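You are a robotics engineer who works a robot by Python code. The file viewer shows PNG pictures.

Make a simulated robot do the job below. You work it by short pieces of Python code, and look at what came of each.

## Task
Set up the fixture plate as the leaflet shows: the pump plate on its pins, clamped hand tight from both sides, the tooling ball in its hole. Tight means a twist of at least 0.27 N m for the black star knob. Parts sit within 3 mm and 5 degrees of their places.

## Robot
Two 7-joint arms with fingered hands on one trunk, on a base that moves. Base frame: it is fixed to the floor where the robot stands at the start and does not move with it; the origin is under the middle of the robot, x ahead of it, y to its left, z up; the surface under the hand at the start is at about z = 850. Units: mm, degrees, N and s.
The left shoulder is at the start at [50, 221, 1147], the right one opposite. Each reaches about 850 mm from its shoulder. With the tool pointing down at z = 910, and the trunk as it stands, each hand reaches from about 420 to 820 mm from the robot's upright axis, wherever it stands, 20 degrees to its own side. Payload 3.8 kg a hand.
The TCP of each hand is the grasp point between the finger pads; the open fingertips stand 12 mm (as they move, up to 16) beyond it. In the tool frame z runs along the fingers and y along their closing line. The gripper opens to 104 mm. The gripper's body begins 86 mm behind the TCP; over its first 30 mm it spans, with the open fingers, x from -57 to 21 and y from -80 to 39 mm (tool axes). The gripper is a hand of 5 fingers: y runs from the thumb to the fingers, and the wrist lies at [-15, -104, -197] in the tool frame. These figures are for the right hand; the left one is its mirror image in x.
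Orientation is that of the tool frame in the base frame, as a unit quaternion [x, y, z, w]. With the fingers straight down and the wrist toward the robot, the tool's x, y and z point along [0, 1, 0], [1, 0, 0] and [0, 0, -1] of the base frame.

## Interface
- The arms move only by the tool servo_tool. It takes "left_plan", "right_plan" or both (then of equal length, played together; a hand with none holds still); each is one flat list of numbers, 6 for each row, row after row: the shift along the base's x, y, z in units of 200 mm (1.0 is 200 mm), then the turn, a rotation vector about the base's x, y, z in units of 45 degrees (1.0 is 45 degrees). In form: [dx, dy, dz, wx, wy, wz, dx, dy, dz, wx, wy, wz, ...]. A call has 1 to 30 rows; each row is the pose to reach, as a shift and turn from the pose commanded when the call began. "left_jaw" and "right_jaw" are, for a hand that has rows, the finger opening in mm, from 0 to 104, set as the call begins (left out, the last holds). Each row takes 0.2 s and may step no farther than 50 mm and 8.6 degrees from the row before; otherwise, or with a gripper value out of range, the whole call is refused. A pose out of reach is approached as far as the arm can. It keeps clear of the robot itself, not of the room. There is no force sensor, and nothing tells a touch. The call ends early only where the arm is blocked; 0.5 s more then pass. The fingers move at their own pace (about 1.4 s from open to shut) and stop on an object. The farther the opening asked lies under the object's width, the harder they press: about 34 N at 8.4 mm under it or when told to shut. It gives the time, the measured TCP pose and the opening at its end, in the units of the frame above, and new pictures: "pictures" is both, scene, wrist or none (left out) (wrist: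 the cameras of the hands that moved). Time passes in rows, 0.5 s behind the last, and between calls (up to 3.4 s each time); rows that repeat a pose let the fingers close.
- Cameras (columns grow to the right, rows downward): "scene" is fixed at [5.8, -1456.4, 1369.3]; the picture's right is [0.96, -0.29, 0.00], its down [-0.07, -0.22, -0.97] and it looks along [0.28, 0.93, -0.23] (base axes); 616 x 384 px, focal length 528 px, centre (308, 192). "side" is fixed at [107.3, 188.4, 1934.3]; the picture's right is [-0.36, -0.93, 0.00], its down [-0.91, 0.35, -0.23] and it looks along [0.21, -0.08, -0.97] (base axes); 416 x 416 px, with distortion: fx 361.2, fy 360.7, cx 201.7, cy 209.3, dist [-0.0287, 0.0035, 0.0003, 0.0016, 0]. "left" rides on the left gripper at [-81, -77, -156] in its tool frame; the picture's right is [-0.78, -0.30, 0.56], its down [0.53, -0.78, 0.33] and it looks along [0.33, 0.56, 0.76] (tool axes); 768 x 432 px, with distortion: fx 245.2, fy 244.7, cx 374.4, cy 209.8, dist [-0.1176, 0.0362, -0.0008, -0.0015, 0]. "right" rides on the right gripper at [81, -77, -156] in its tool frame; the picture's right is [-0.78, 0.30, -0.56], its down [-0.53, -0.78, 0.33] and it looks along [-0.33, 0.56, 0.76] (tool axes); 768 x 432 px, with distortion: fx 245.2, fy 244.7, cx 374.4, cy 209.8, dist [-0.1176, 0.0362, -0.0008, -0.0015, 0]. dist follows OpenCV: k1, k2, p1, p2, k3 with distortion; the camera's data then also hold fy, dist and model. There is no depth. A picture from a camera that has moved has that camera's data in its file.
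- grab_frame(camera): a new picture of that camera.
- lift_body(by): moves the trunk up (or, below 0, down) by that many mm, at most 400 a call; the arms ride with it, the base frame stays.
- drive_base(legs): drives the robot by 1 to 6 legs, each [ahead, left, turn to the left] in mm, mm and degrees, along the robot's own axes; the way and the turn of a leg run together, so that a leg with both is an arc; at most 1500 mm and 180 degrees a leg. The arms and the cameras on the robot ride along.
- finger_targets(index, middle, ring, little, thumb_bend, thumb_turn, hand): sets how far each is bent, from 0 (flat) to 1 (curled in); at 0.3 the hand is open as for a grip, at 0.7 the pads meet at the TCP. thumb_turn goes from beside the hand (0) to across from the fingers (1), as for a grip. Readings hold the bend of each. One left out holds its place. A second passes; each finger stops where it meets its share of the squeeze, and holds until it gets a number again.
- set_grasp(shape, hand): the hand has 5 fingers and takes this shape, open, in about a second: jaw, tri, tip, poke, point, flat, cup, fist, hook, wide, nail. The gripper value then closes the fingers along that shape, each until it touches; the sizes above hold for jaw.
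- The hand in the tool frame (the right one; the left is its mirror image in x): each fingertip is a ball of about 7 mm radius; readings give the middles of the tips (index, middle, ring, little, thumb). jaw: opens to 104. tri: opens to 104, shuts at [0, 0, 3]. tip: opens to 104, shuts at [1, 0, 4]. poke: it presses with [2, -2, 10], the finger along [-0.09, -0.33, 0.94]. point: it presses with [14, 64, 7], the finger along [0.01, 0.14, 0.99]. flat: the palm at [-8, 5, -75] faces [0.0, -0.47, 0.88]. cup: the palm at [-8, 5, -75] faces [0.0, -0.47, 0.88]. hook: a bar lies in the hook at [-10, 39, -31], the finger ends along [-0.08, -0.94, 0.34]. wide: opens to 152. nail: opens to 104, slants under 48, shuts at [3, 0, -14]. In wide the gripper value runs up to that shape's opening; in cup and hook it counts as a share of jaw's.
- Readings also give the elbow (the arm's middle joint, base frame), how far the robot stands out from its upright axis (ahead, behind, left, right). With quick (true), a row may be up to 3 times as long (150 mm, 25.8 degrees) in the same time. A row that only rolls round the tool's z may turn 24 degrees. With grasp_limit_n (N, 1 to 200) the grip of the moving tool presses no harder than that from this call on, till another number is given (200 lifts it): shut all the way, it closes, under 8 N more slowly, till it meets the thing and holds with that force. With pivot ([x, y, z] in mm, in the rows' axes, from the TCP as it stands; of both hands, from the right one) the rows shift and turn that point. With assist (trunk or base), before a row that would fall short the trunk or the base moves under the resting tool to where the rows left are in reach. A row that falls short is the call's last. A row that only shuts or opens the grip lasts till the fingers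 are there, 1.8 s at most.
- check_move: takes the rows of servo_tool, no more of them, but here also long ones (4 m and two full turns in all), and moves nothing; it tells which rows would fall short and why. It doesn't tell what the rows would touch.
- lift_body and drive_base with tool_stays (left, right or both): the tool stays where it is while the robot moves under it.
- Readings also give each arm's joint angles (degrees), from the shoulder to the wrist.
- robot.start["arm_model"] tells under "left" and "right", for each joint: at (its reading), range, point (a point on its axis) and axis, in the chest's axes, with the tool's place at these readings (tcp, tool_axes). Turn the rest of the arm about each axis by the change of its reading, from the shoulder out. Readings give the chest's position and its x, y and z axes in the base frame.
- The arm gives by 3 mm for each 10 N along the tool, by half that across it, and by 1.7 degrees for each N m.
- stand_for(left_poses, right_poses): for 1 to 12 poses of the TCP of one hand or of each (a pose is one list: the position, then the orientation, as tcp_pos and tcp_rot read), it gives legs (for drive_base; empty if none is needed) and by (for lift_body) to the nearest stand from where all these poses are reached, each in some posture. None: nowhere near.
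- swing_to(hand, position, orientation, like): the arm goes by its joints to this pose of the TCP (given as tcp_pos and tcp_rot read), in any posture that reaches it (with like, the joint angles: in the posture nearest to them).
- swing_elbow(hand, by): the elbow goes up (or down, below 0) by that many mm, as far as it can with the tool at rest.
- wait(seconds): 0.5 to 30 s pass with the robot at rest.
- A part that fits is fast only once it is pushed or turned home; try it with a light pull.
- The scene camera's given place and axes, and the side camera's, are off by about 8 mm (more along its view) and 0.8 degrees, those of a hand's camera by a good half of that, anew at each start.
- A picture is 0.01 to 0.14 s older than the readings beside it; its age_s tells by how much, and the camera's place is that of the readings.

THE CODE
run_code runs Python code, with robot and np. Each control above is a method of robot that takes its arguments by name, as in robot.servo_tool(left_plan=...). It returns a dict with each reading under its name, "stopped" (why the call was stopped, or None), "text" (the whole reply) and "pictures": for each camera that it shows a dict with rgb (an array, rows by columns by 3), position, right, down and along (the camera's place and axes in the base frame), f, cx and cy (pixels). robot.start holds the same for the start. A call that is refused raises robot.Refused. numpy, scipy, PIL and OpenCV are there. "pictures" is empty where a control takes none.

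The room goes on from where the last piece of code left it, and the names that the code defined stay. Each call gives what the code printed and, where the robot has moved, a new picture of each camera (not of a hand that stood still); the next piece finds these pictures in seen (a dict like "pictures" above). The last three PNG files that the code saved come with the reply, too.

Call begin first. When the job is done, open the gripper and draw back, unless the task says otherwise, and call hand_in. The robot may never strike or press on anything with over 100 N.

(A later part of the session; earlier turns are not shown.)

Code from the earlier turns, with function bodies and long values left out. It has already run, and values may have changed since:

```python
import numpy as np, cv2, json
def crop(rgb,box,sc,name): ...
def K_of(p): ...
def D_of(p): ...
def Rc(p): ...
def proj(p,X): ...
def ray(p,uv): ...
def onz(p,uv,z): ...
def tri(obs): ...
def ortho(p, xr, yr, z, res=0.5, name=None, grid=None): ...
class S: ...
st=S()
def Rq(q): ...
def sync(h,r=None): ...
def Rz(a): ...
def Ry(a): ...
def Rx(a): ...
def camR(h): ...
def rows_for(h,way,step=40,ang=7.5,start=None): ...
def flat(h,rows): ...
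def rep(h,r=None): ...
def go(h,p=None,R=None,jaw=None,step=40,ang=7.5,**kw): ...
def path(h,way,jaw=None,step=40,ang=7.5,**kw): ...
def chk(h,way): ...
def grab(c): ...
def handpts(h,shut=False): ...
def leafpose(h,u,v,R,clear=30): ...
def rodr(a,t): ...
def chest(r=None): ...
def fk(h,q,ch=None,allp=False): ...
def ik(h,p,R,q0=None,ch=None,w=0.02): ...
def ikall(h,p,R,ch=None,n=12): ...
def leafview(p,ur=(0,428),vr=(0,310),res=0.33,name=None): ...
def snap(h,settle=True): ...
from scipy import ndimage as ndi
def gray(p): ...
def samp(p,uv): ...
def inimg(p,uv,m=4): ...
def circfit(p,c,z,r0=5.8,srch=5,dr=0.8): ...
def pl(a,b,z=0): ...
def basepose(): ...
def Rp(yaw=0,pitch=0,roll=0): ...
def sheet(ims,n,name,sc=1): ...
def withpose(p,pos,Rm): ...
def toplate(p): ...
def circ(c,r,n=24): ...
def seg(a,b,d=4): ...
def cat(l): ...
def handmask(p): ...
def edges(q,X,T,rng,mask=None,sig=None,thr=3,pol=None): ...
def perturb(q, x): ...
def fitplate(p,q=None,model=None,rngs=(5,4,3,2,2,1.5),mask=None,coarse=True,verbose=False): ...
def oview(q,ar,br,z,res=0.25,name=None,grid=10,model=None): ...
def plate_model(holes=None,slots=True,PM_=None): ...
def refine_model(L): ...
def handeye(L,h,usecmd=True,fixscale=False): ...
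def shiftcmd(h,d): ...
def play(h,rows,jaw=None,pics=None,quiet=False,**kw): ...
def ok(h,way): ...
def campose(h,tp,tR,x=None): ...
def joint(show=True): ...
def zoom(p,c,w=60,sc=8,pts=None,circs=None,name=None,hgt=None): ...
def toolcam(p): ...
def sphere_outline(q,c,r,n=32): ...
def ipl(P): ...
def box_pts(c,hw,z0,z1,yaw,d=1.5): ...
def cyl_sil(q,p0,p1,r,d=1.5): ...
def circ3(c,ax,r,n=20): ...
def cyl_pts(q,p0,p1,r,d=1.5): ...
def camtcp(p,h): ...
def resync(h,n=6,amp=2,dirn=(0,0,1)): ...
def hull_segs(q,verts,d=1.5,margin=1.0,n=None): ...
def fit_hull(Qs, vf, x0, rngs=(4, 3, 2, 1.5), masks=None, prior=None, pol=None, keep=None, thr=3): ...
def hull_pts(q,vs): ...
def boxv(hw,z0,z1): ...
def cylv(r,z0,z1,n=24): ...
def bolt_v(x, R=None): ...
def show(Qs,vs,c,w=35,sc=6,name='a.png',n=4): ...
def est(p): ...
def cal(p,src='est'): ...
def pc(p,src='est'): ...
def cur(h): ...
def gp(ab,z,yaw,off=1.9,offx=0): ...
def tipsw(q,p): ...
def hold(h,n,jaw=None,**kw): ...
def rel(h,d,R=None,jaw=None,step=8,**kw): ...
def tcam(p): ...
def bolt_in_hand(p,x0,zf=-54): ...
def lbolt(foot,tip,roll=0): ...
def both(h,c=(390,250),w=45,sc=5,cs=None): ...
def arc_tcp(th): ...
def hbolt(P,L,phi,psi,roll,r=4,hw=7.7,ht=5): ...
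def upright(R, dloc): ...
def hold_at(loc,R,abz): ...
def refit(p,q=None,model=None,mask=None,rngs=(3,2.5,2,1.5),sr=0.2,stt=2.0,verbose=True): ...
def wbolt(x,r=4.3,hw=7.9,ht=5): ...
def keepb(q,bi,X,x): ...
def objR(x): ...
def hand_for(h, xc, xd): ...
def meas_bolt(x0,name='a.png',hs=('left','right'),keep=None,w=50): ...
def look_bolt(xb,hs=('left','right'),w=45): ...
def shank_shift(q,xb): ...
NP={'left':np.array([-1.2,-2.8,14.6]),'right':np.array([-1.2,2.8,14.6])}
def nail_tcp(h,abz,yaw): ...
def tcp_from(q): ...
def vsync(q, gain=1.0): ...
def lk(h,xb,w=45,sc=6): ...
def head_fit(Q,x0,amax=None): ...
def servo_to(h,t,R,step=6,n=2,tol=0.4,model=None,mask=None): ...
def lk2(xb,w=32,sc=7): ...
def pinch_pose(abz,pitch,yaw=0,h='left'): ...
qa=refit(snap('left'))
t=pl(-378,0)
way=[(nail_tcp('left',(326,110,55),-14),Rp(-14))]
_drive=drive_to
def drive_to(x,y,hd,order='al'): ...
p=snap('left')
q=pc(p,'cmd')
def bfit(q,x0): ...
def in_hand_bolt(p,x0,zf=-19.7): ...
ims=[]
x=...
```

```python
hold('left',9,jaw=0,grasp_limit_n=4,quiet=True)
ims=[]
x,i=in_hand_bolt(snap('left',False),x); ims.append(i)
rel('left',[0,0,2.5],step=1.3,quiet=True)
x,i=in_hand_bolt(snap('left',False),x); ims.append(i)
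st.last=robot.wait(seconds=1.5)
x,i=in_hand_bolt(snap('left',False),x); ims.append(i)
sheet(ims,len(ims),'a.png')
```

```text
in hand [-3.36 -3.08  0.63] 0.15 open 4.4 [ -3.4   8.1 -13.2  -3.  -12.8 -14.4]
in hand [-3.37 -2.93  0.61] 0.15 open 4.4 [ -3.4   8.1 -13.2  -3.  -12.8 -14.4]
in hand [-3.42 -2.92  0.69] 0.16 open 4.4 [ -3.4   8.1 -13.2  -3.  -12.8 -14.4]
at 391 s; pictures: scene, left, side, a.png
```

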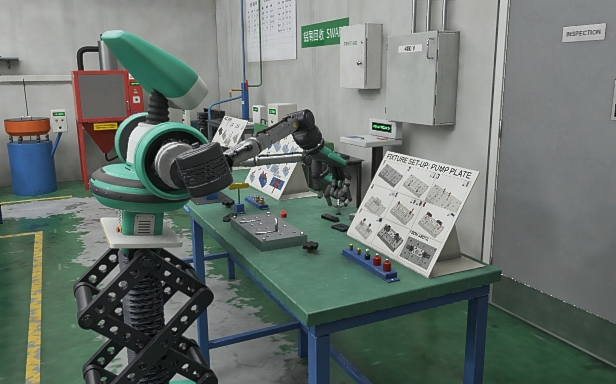

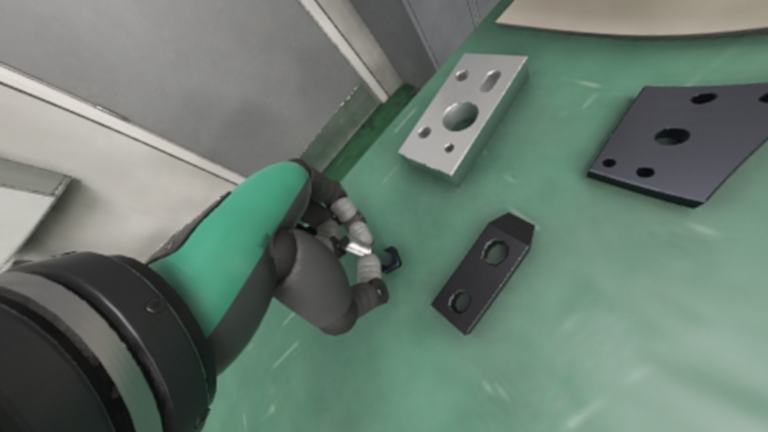

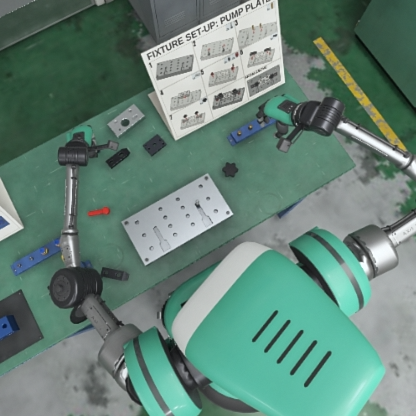

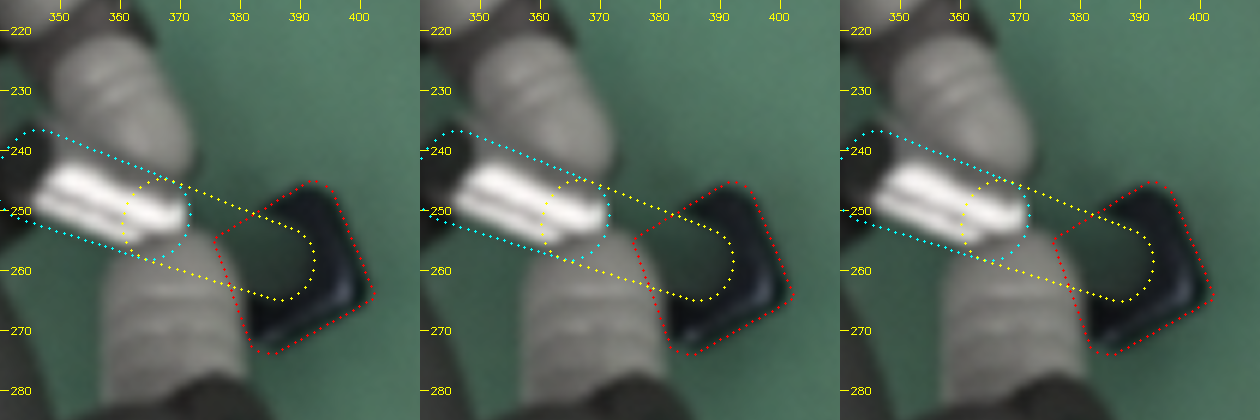

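```python
path('left',[(nail_tcp('left',(326,110.6,30),-17),Rp(-17),6),(nail_tcp('left',(300,105,70),-17),Rp(-17),12),(nail_tcp('left',(120,75,70),0),Rp(0),20)],ang=4,quiet=True)
t=pl(-495,0); drive_to(t[0],t[1],basepose()[2],'a')
way=[(nail_tcp('left',(-58,71.6,46),0),Rp(0),12)]
wr=[(pl(0,-220,130),Rp(40)),(pl(20,-75,85),Rp(70,0,25))]
if ok('left',[w[:2] for w in way]) and ok('right',wr):
    path('left',way); path('right',wr)
    x,i=in_hand_bolt(snap('left'),x)
    def keepb2(q,bi,X,x):
        if bi==0: return keepb(q,0,X,x)&((proj(q,X)[:,0]>384) if q['h']=='left' else True)
        h=X[:,2]-x[2]; return (h>12)&(h<(0 if q['h']=='left' else 24))
    xb,Q=meas_bolt([-59.5,71.8,12,0,2,0],keep=keepb2)
```

```text
left t=397 pos [338.8 257.9 938.6] err [-10.5  10.1   1.1] rot err [ 0.  -0.3  0.1] open 4.4 stopped None
right t=397 pos [ 331.  -155.3 1051.4] err [-6.6  7.3  1. ] rot err [ 0.1 -0.3  0.5] open 29.4 stopped None
base [-137.3   90.4    9.2] None
left t=400 pos [272.  240.4 912. ] err [-1.8 -1.5 -1.5] rot err [ 0.2  0.  -0. ] open 4.4 stopped None
right t=403 pos [372.2 109.3 966.8] err [-2.   2.4  0. ] rot err [-0.1  0.1  0.1] open 29.4 stopped None
in hand [-3.48 -2.57  1.88] 0.09 open 4.4 [ -3.4   8.1 -13.2  -3.  -12.8 -14.4]
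left plate refit [-0.89 -0.21 -0.74  0.16 -0.13  0.  ] res 0.25 n 414
right plate refit [-0.34  0.65  0.29 -0.07  0.02 -0.17] res 0.28 n 545
bolt [-58.18  71.39  11.1    4.16  -8.7    0.48] 0.26
at 404 s; pictures: scene, right, left, side, a.png
```

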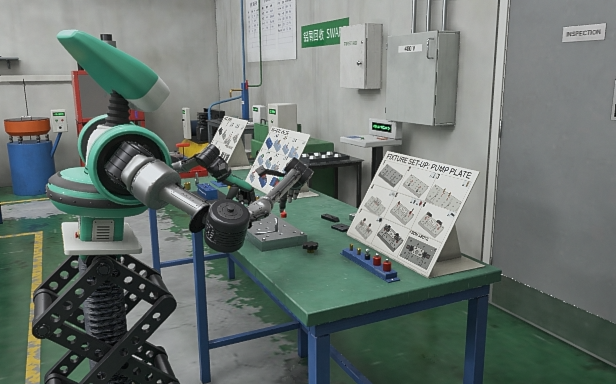

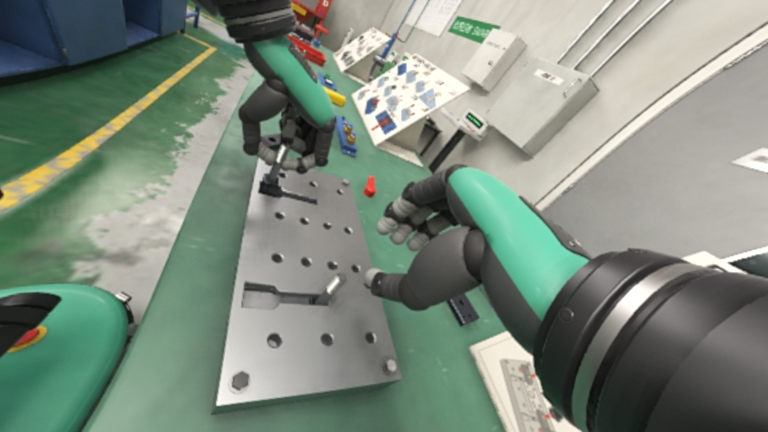

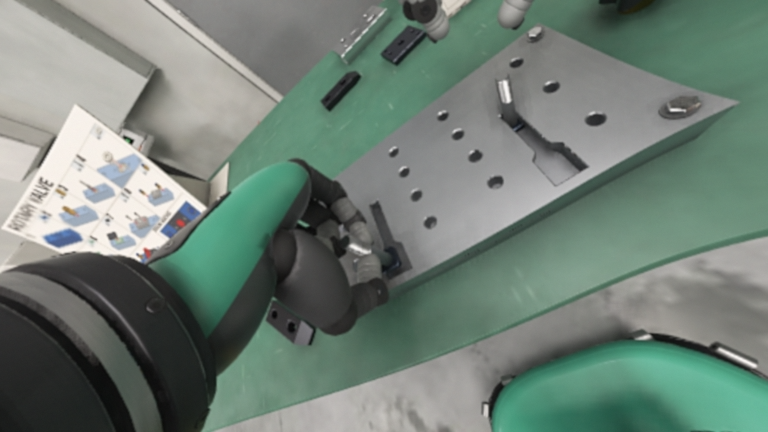

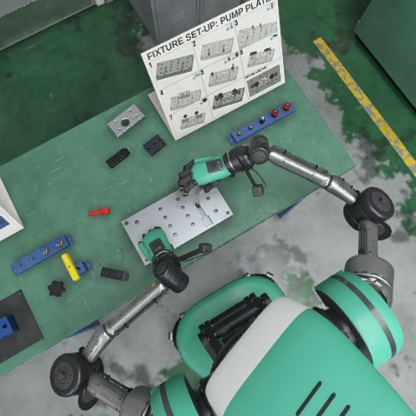

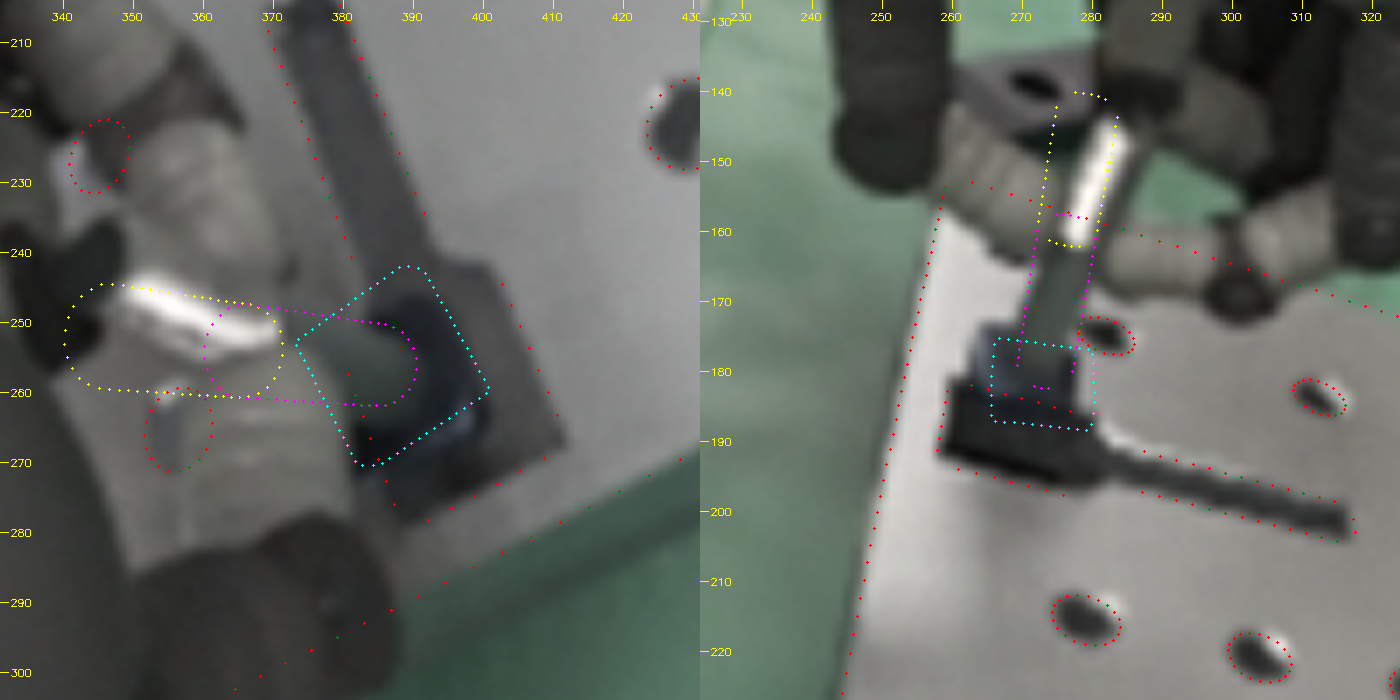

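```python
vsync(Q[0])
FH=np.array([-3.4,-2.6,-19.7])
def foot_pose(abz,pitch,yaw): return pl(*(np.array(abz,float)-(Ry(pitch)*Rz(yaw)).apply(FH))),Rp(yaw,pitch)
servo_to('left',*foot_pose((-57,71.6,3),-2.5,-1.9),step=4)
q=servo_to('left',*foot_pose((-57,71.6,-12),-2.5,-1.9),step=4)
go('left',*foot_pose((-57,71.6,-14.2),-2.5,-1.9),step=1,quiet=True)
xb=np.array([-57,71.6,-14,0,0,0.]); lag,i1=lk2(xb)
hold('left',4,jaw=26,quiet=True); lag,i2=lk2(xb)
rel('left',[0,0,48],step=8,quiet=True)
go('left',pl(-5,140,65),Rp(-8),quiet=True); qa=refit(snap('left'))
x,res=fit_hull([qa],lambda x:[wbolt([x[0],x[1],-14,x[2],0,0],4.65,8.6,5.3)[0]],[-57,71.6,0],rngs=(2,1.5),pol=1,keep=lambda q,bi,X,x:X[:,0]<x[0]+4); print(x,res)
sheet([i1[0],i2[0],zoom(qa,proj(qa,[-57,72,0]),28,8,[hull_pts(qa,v) for v in wbolt([x[0],x[1],-14,x[2],0,0],4.65,8.6,5.3)])],3,'a.png')
```

```text
vsync left [-2.33 -1.09 -0.86]
  servo err [ 0.74 -0.03  0.33]
  servo err [-0.73 -0.54 -0.11]
  servo err [0.31 1.62 0.12]
  servo err [-0.34 -0.79 -0.87]
tcp [-54.02  73.84   6.82] lag [ 0.36 -0.25  1.19] open 4.4 [ -3.4   8.1 -13.2  -3.  -12.8 -14.4]
tcp [-54.04  73.9    6.32] lag [ 0.34 -0.19  0.69] open 26.3 [ -2.3  19.3 -14.1  -1.7 -20.5 -14.4]
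left plate refit [ 1.28 -0.26  0.1   0.23 -0.01 -0.  ] res 0.22 n 535
[-57.21  71.76   0.49] 0.2686098997176022
at 416 s; pictures: scene, left, side, a.png
```

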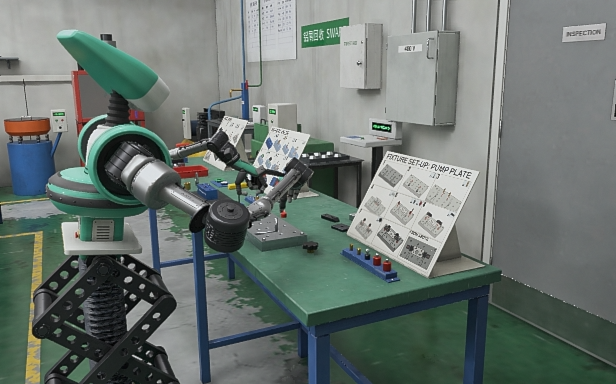

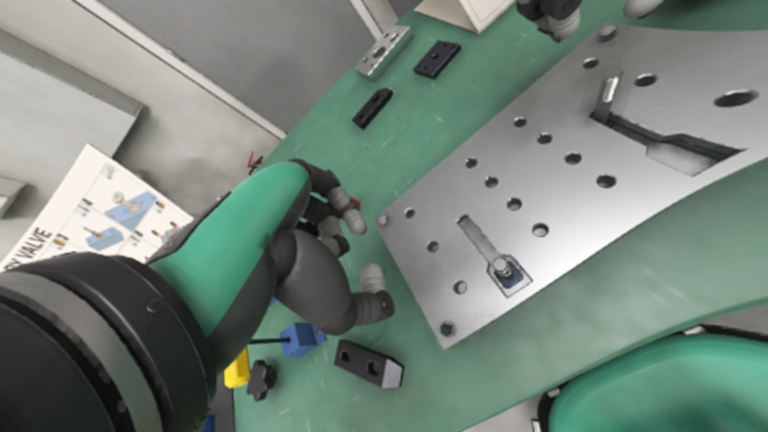

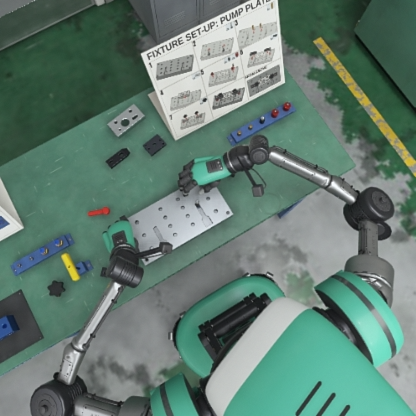

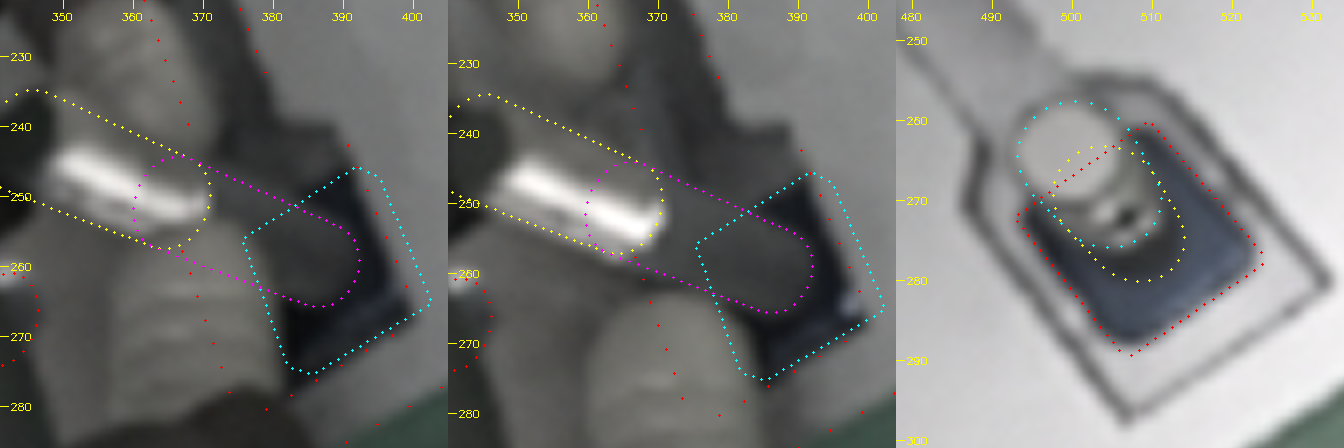

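```python
go('left',nail_tcp('left',(-57.4,71.7,62),0.5),Rp(0.5),quiet=True)
servo_to('left',nail_tcp('left',(-57.4,71.7,20),0.5),Rp(0.5),n=3)
hold('left',9,jaw=0,grasp_limit_n=5,quiet=True)
P=np.array([-57.4,71.6,20.2]); ims=[]
def walk(P,n,pitch):
    path('left',[pinch_pose(P+[d*n/6,0,0],pitch)+(2,) for d in(3,2,5,4,6)],quiet=True,ang=2); P[0]+=n
    xb=np.array([P[0],71.6,-14,0,0,0.]); lag,i=lk2(xb); ims.append(i)
    return lag[0]>-2.6 and st.last['left_fingertips'][4][1]>-14.6
good=True
for n,pitch in((8,-1.5),(6,-2),(5,-3),(4,-8)):
    good=walk(P,n,pitch)
    if not good: break
print(P,good)
sheet([i[0] for i in ims]+[i[1] for i in ims],len(ims),'a.png',0.8)
```

```text
servo err [-0.57  0.01  0.75]
  servo err [-0.01  0.81 -0.47]
  servo err [-0.29  0.04  0.26]
tcp [-47.49  74.15   5.7 ] lag [-0.16 -0.75 -0.25] open 4.5 [ -4.3   8.  -13.9  -2.9 -13.5 -14.4]
tcp [-40.98  75.1    5.8 ] lag [ 0.23  0.2  -0.17] open 4.7 [ -4.8   8.2 -12.5  -2.9 -13.5 -14.4]
tcp [-36.09  74.95   6.64] lag [-0.14  0.05  0.63] open 4.6 [ -4.8   8.2 -12.5  -2.9 -13.5 -14.4]
tcp [-30.03  74.32   6.95] lag [ 0.7  -0.58  0.67] open 4.2 [ -4.8   8.2 -12.5  -2.5 -13.1 -15.1]
[-34.4  71.6  20.2] True
at 432 s; pictures: scene, left, side, a.png
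```

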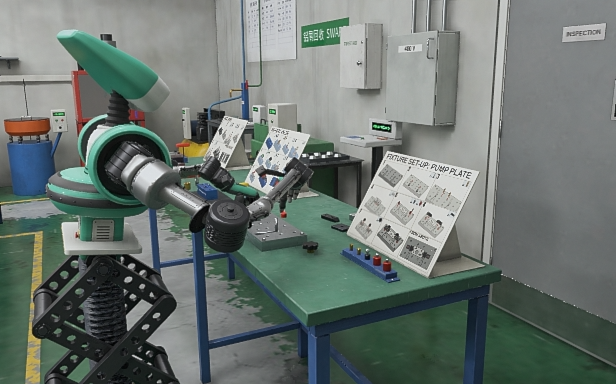

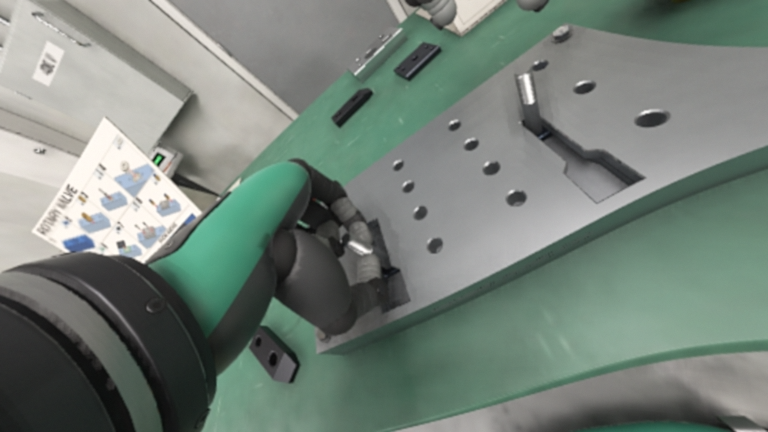

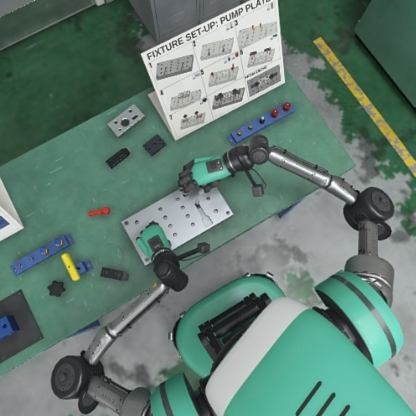

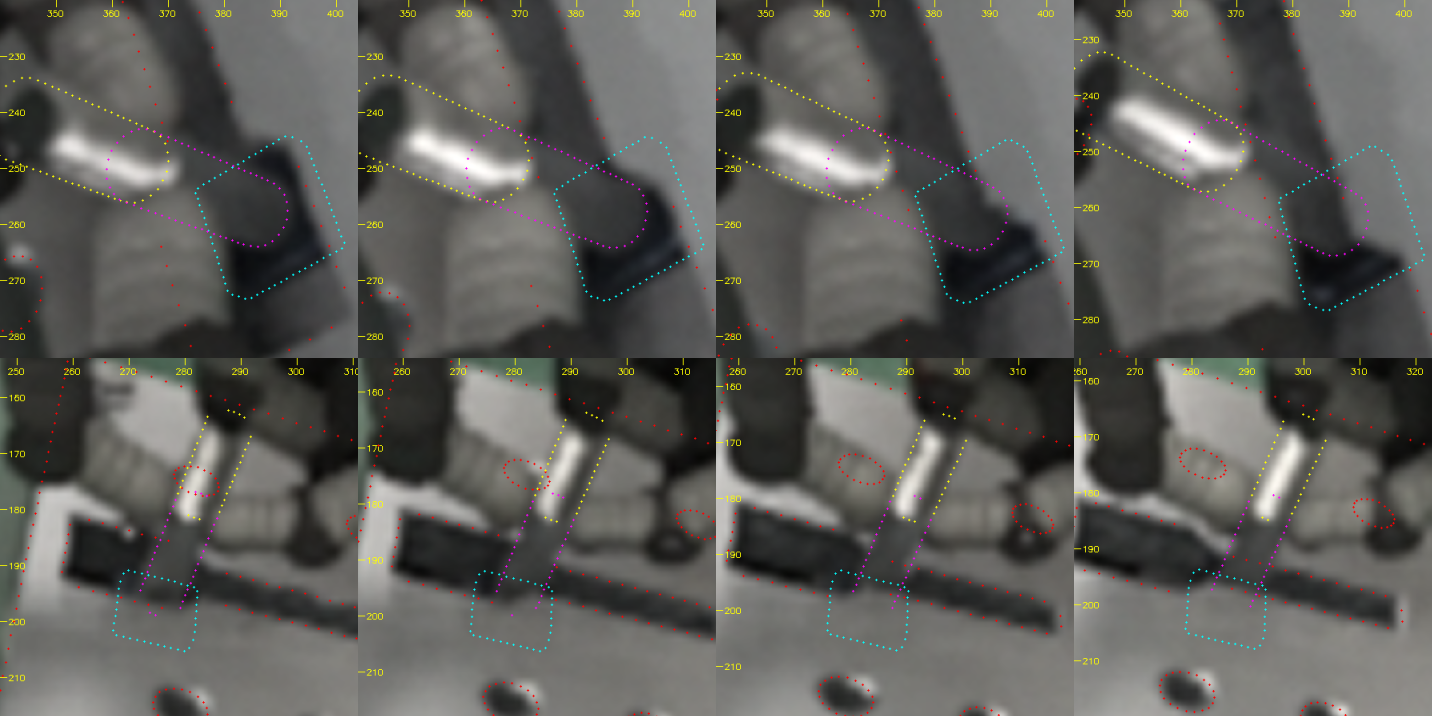

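```python
ims=[]
for n in(6,6,6,6,6,5):
    good=walk(P,n,-8)
    if not good: break
print(P,good)
if good:
    hold('left',4,jaw=26,quiet=True); lag,i=lk2(np.array([0,71.6,-14,0,0,0.])); ims.append(i)
    rel('left',[0,0,48],step=8,quiet=True)
    go('left',pl(30,140,85),Rp(-8),quiet=True); qa=refit(snap('left'))
    zoom(qa,proj(qa,[0,71.6,20]),30,8,[hull_pts(qa,v) for v in wbolt([0,71.6,-14,0,0,0],4.8,8.4,5.3)[1:]],name='b.png')
ims=ims[-4:]
sheet([i[0] for i in ims]+[i[1] for i in ims],len(ims),'a.png',0.8)
```

```text
tcp [-24.84  74.3    6.8 ] lag [-0.11 -0.6   0.53] open 4.0 [ -4.8   8.2 -12.5  -2.9 -12.8 -15.3]
tcp [-17.9   74.79   7.59] lag [ 0.83 -0.11  1.31] open 2.9 [ -4.8   8.2 -12.5  -2.9 -12.8 -15.3]
tcp [-13.47  74.13   7.77] lag [-0.75 -0.77  1.5 ] open 2.9 [ -3.3   7.4 -12.   -2.9 -12.8 -15.3]
tcp [-7.57 74.34  8.12] lag [-0.84 -0.56  1.85] open 2.8 [ -3.3   7.4 -12.   -2.9 -12.8 -15.3]
tcp [-1.21 74.41  8.03] lag [-0.48 -0.49  1.76] open 3.0 [ -4.3   6.6 -12.9  -2.9 -12.8 -15.3]
tcp [ 4.17 74.31  7.82] lag [-0.11 -0.59  1.55] open 2.8 [ -4.3   6.6 -12.9  -2.3 -13.1 -15.3]
[ 0.6 71.6 20.2] True
tcp [ 4.67 73.87  7.73] lag [ 0.4  -1.03  1.46] open 27.1 [ -1.9  21.4 -13.7  -2.5 -21.3 -14.9]
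left plate refit [ 0.17  0.95 -0.1   0.14 -0.01 -0.01] res 0.25 n 506
at 447 s; pictures: scene, left, side, b.png, a.png
```

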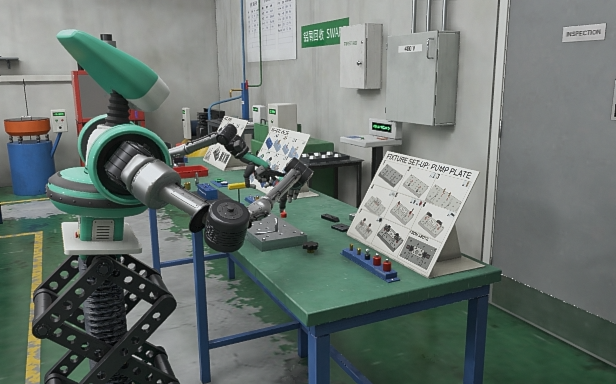

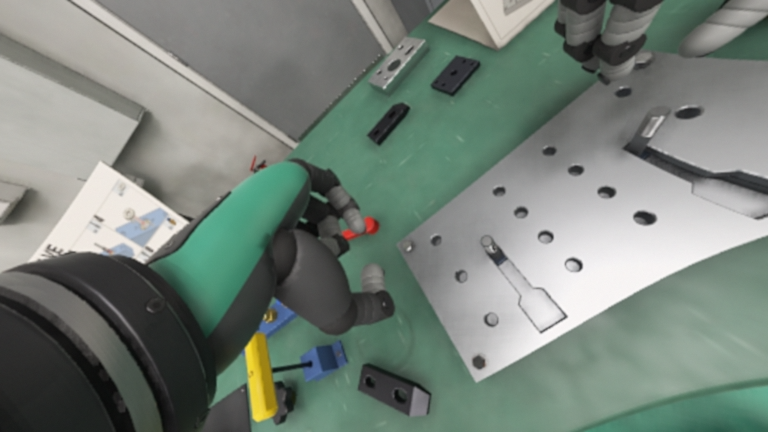

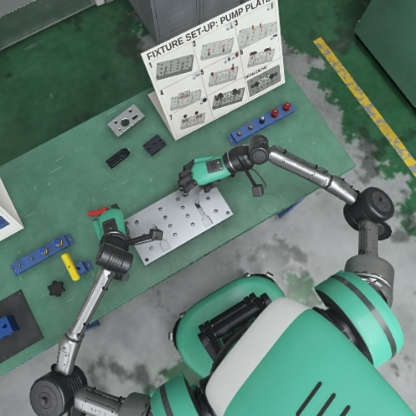

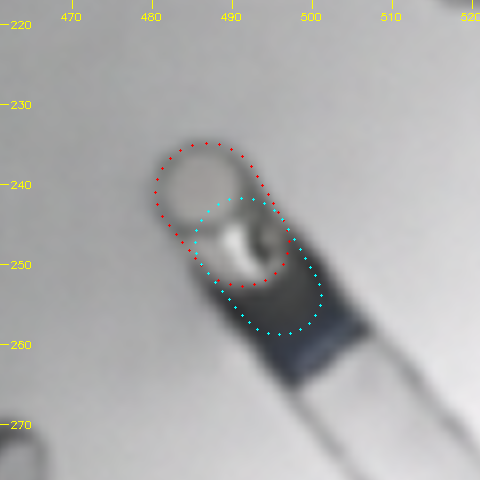

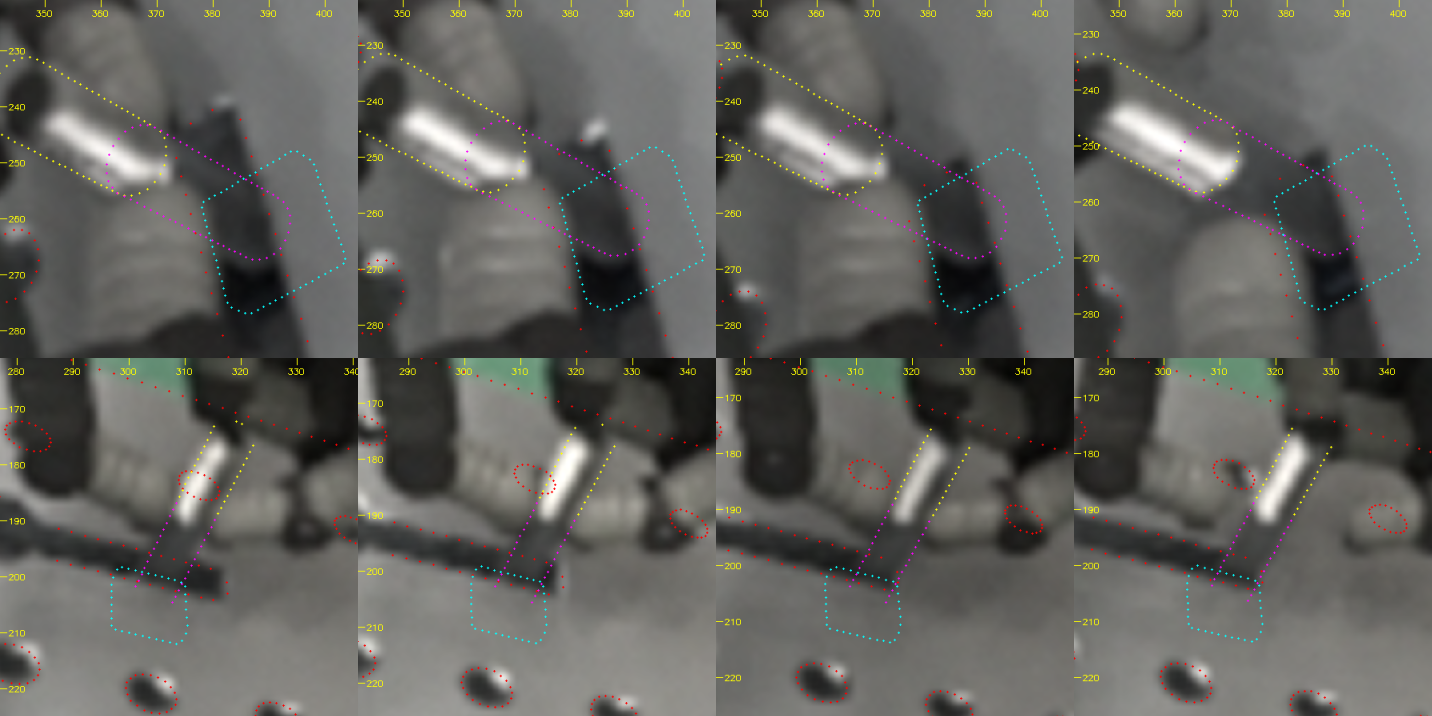

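```python
st.last=robot.set_grasp(shape='nail',hand='right')
hold('right',2,jaw=26,quiet=True,grasp_limit_n=4)
path('right',[(pl(20,-150,120),Rp(40)),(pl(90,-260,70),Rp(20))],quiet=True); resync('right',4)
RK=[]
for abz,o in [((110,-290,40),(55,0,15)),((140,-360,35),(0,0,0)),((150,-450,35),(0,0,0)),((120,-440,35),(50,0,0)),((130,-400,35),(-25,-15,0))]:
    t=pl(*abz);R=Rp(*o)
    if not ok('right',[(t,R)]): continue
    go('right',t,R); RK.append(snap('right'))
sheet([p['rgb'] for p in RK],2,'a.png',1)
sheet([oview(pc(p),(110,200),(-540,-270),-12,0.35,grid=10) for p in RK],2,'b.png')
```

```text
resync right [-1.09 -0.15  2.1   0.11  0.   -0.23] sd [0.46 0.96 0.85 0.05 0.05 0.07]
right t=457 pos [497.8 -91.  919.6] err [-1.2 -1.1 -2.2] rot err [-0.3  0.1  0.2] open 26.9 stopped None
right t=460 pos [ 541.3 -155.1  917.2] err [ 1.  -1.2  0.4] rot err [ 0.1  0.1 -0. ] open 26.9 stopped None
right t=462 pos [ 563.3 -240.5  914.3] err [-2.   0.4 -2.5] rot err [ 0.1  0.2 -0. ] open 26.9 stopped None
right t=464 pos [ 532.9 -233.3  914.9] err [-1.1  2.8 -1.9] rot err [ 0.2 -0.1  0.3] open 26.9 stopped None
right t=467 pos [ 538.  -194.   915.2] err [ 0.9  1.  -1.6] rot err [0.1 0.2 0.1] open 26.9 stopped None
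at 468 s; pictures: scene, right, side, a.png, b.png
```

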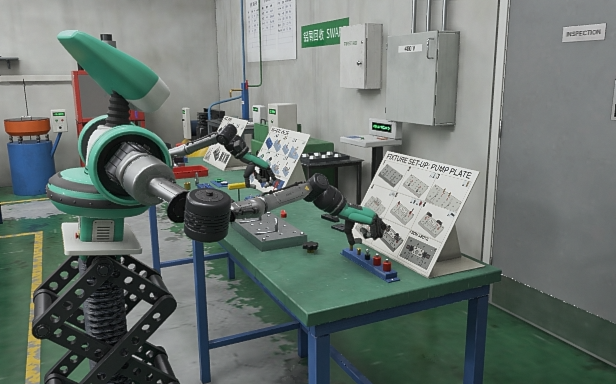

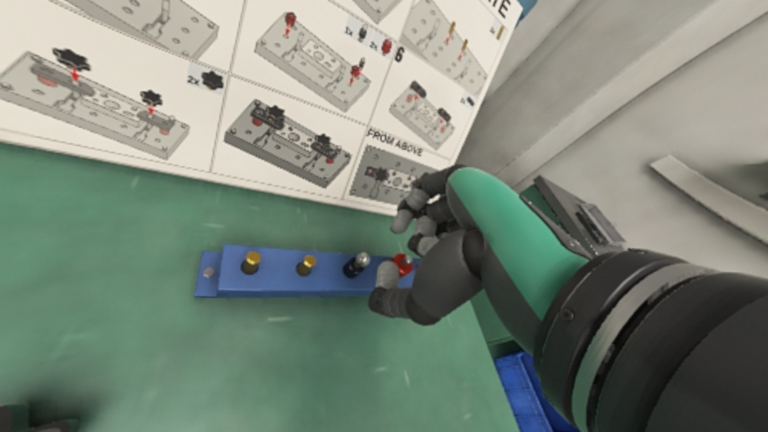

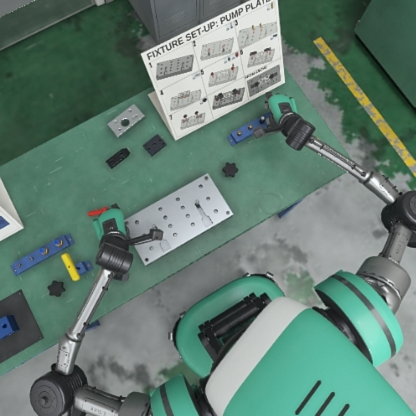

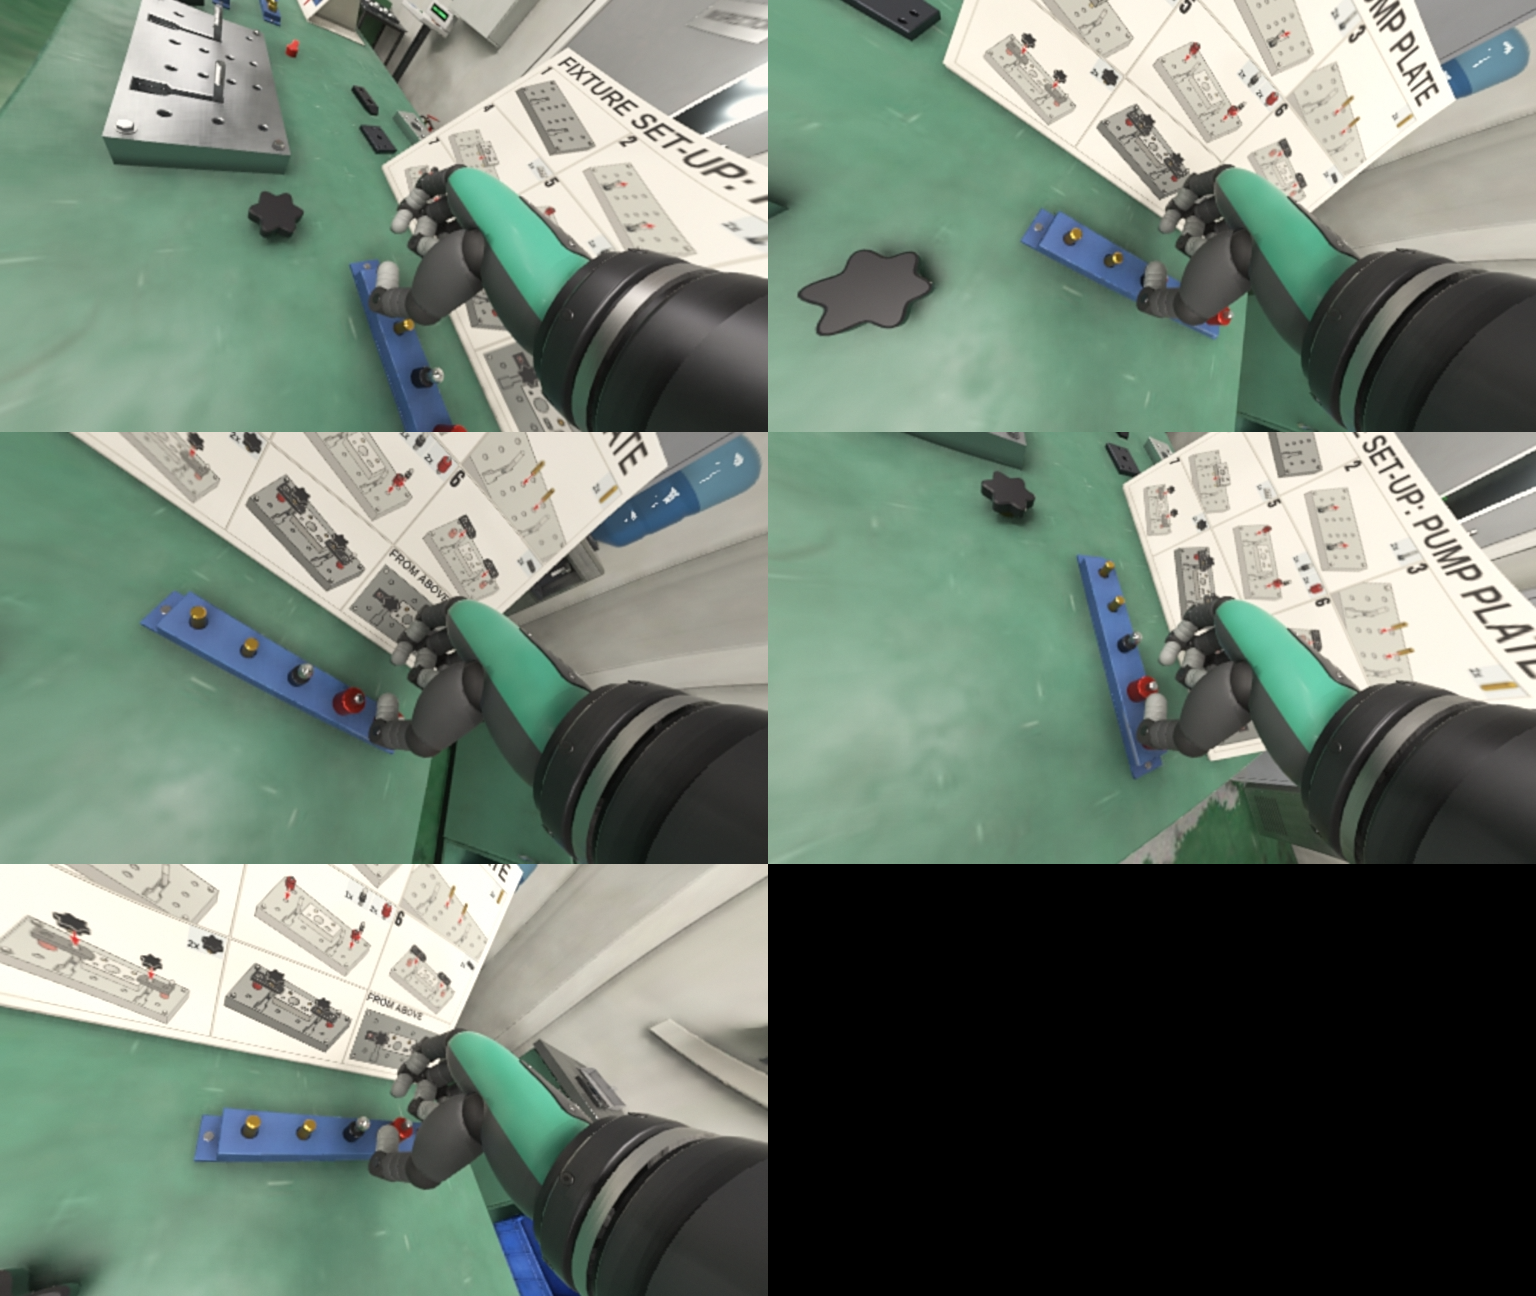

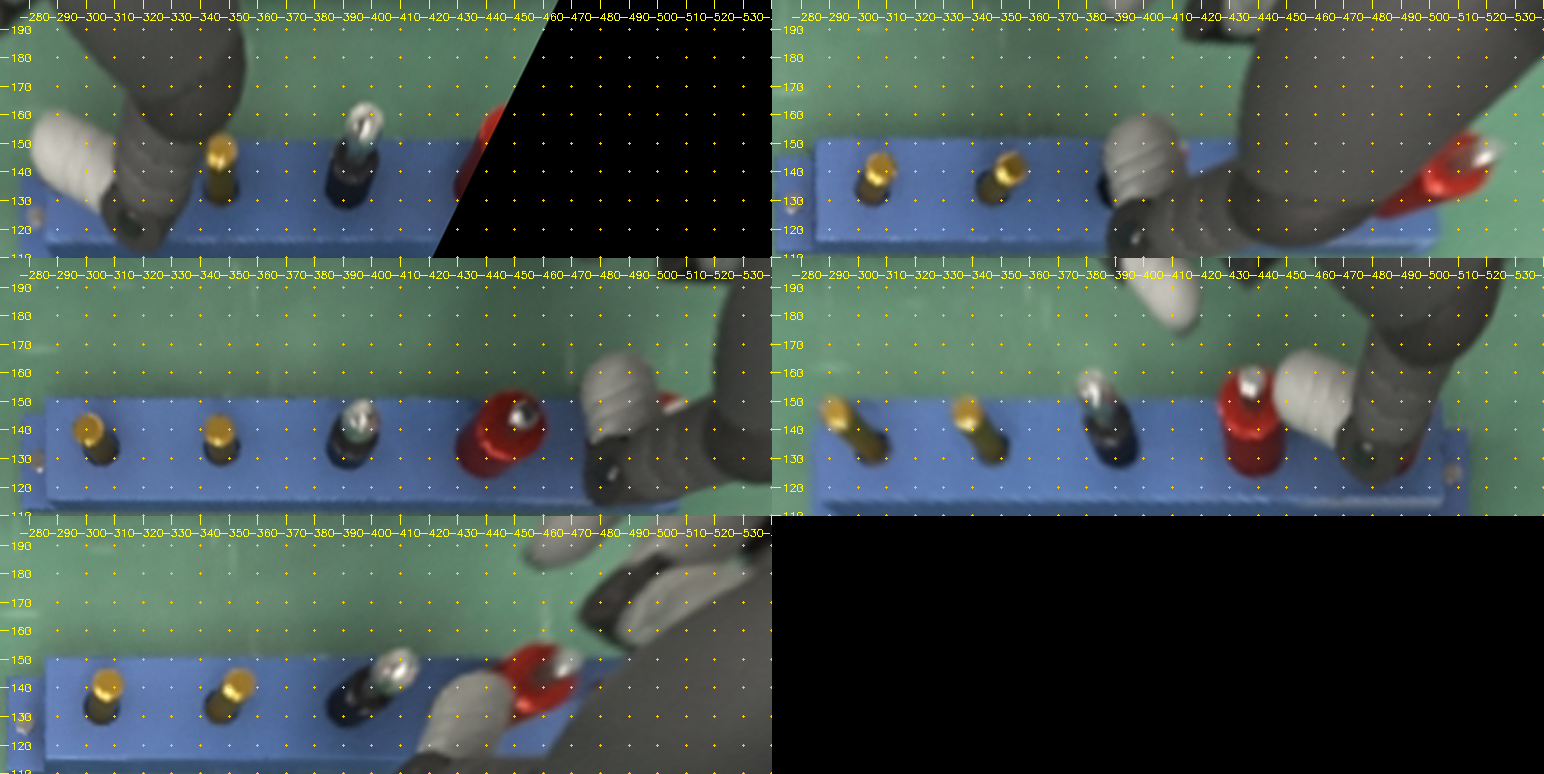

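```python
QR=[pc(p) for p in RK]
def o2(i,px,py):
    ox=(i%2)*772; oy=(i//2)*258
    return (QR[i],proj(QR[i],[200-(py-oy)*0.35,-270-(px-ox)*0.35,-12]))
print('pin1',tri([o2(1,880,167),o2(2,88,429),o2(3,835,410),o2(4,107,683)]))
print('pin2',tri([o2(0,222,148),o2(1,1011,167),o2(2,219,430),o2(3,966,410),o2(4,239,683)]))
print('ball',tri([o2(0,366,121),o2(2,362,418),o2(3,1094,386),o2(4,401,666)]))
print('stub',tri([o2(2,524,414),o2(3,1252,380),o2(4,568,661)]))
ims=[]
def models(q):
    L=[]
    for b in(-305.5,-347.5): L.append(hull_pts(q,np.array([133.5,b,0])+cylv(5,-12,5)))
    L.append(hull_pts(q,np.array([133.5,-391.5,0])+cylv(8,-12,-2))); L.append(proj(q,sphere_outline(q,[133.5,-391.5,11],6)))
    L.append(hull_pts(q,np.array([133.8,-440,0])+cylv(11,-12,9))); L.append(hull_pts(q,np.array([133.8,-440,0])+cylv(4,9,17)))
    return L
for i,c in((2,[133,-347,0]),(3,[133,-347,0]),(0,[133,-370,0]),(2,[133,-415,0]),(3,[133,-415,0]),(4,[133,-390,0])):
    ims.append(zoom(QR[i],proj(QR[i],c),42,6,models(QR[i])))
sheet(ims,3,'a.png')
```

```text
pin1 (array([ 134.09, -305.16,    4.83]), [array([0.1, 0.7]), array([-0.5, -0.6]), array([-0.2,  0.3]), array([-0.1, -0.7])])
pin2 (array([ 133.95, -347.33,    5.18]), [array([-0.6, -0.3]), array([0.4, 0.8]), array([-0.1, -0.9]), array([-0.1,  0.3]), array([ 0.1, -0.6])])
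ball (array([ 133.23, -391.32,   16.34]), [array([-0.2,  0.7]), array([-0.1, -0.5]), array([-0.1, -0.2]), array([ 0.1, -0.1])])
stub (array([ 133.57, -439.29,   18.18]), [array([-0.1, -0.3]), array([-0. ,  0.1]), array([0.2, 0.1])])
at 468 s; pictures: a.png
```

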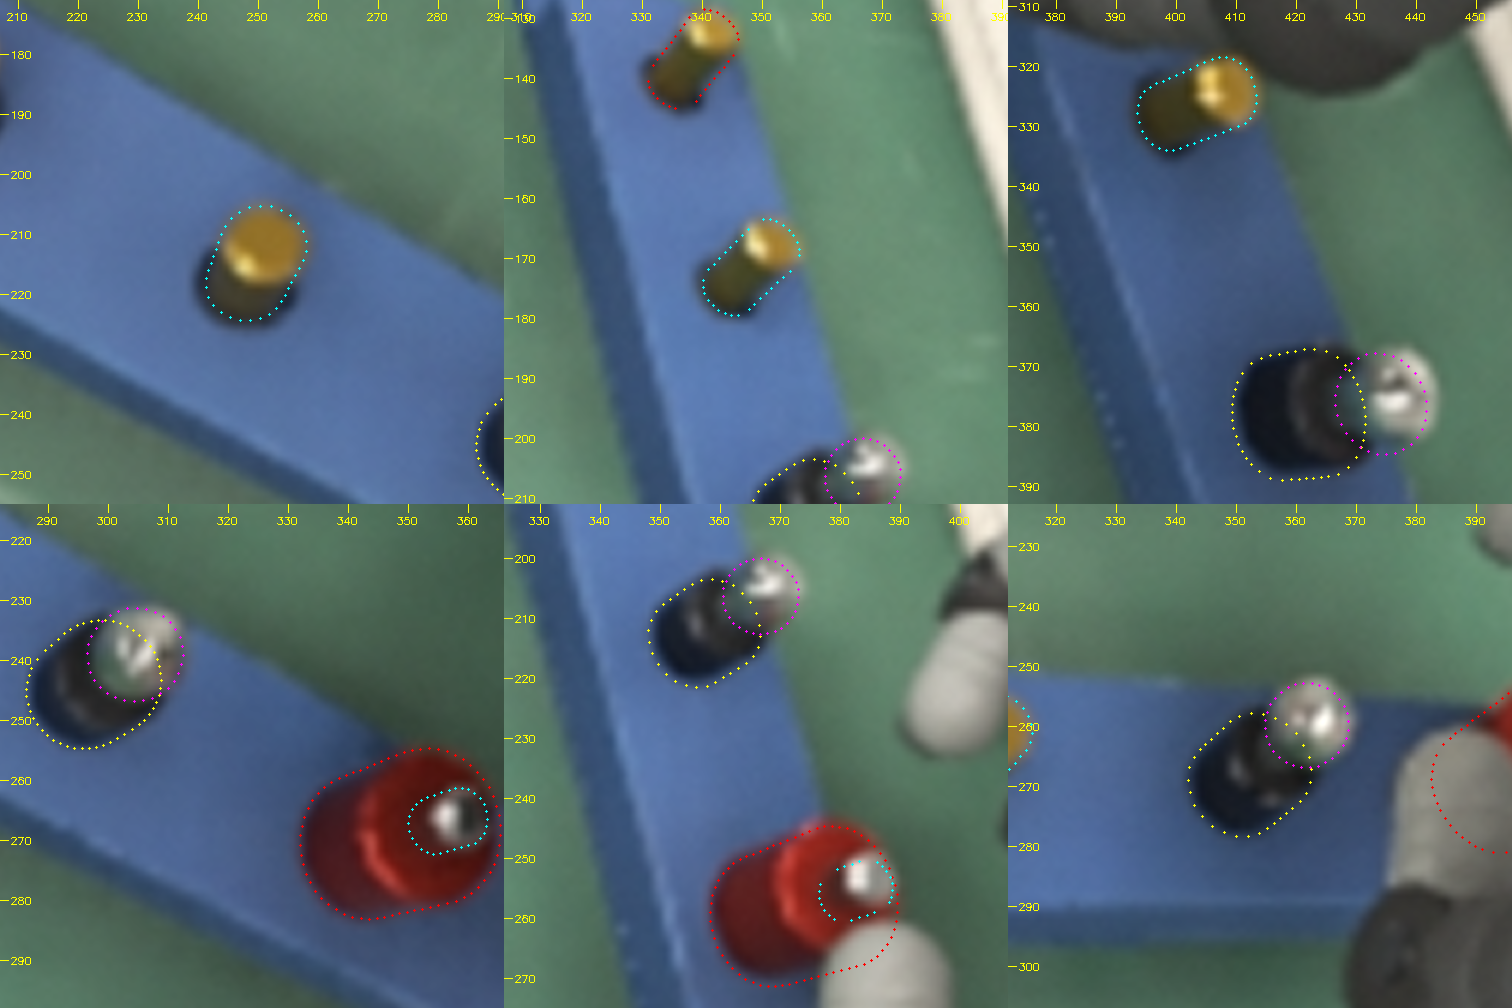

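```python
NP['right']=np.array([-1.7,3.3,14.3])
def chan(q,w):
    q=dict(q); q['g']=ndi.spline_filter(q['rgb'].astype(float)@np.array(w,float),3); return q
def pinv(x,z0,z1,r=5,ch=1.2):
    v=np.vstack([cylv(r,z0,z1-ch),circ([0,0,z1],r-ch,24)[0]]); return v+np.array([x[0],x[1],0])
def fit_pin(q,x0,z0,z1,keep=None):
    x,res=fit_hull([chan(q,[0,0,1])],lambda x:[pinv(x,z0,z1)],x0,rngs=(3,2,1.5),pol=1,keep=keep or(lambda q,bi,X,x:X[:,2]>z0+2)); return x,res
def grip_pin(ab,h='right',zp=-1,ztop=5,zbase=-12,yaw=0):
    path(h,[(nail_tcp(h,(ab[0],ab[1],50),yaw),Rp(yaw))],jaw=26,quiet=True)
    go(h,nail_tcp(h,(ab[0],ab[1],22),yaw),Rp(yaw),step=10,quiet=True); resync(h,4,1.5)
    p=snap(h); x,res=fit_pin(pc(p,'cmd'),ab,zbase,ztop); print('pin',x,res)
    if np.linalg.norm(x-ab)>3: raise RuntimeError('pin off')
    go(h,nail_tcp(h,(x[0],x[1],zp),yaw),Rp(yaw),step=5,quiet=True); resync(h,6,1.5)
    go(h,nail_tcp(h,(x[0],x[1],zp),yaw),Rp(yaw),step=5,quiet=True); ims=[]
    dz=NP[h][2]-zp
    for k in range(3):
        p=snap(h); q=tcam(p); y,res=fit_pin(q,NP[h][:2],zbase+dz,ztop+dz); print('in hand',y,round(res,2),p['tips'][[0,4]].ravel())
        ims.append(zoom(q,(390,250),35,6,[hull_pts(q,pinv(y,zbase+dz,ztop+dz))]))
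        e=y-NP[h][:2]
        if abs(e[1])<0.35 and abs(e[0])<0.7: break
        rel(h,Rz(yaw).apply([e[0],e[1],0]),quiet=True)
    return ims
ims=grip_pin(np.array([134,-305.3])); sheet(ims,len(ims),'a.png')
```

```text
resync right [ 0.6   0.86 -1.72  0.12  0.01  0.13] sd [0.63 0.57 0.41 0.05 0.08 0.04]
pin [ 135.1  -305.52] 0.48790833100622455
resync right [-0.71 -0.15  0.29  0.1   0.06  0.13] sd [0.8  0.72 0.79 0.04 0.05 0.03]
in hand [-2.98  5.02] 0.32 [  2.5  20.1 -13.9   2.  -19.7 -15.8]
in hand [-1.61  2.85] 0.35 [  2.5  20.1 -13.9   2.  -19.7 -15.8]
in hand [-1.72  3.97] 0.24 [  2.5  20.1 -13.9   2.  -19.7 -15.8]
at 481 s; pictures: scene, right, side, a.png
```

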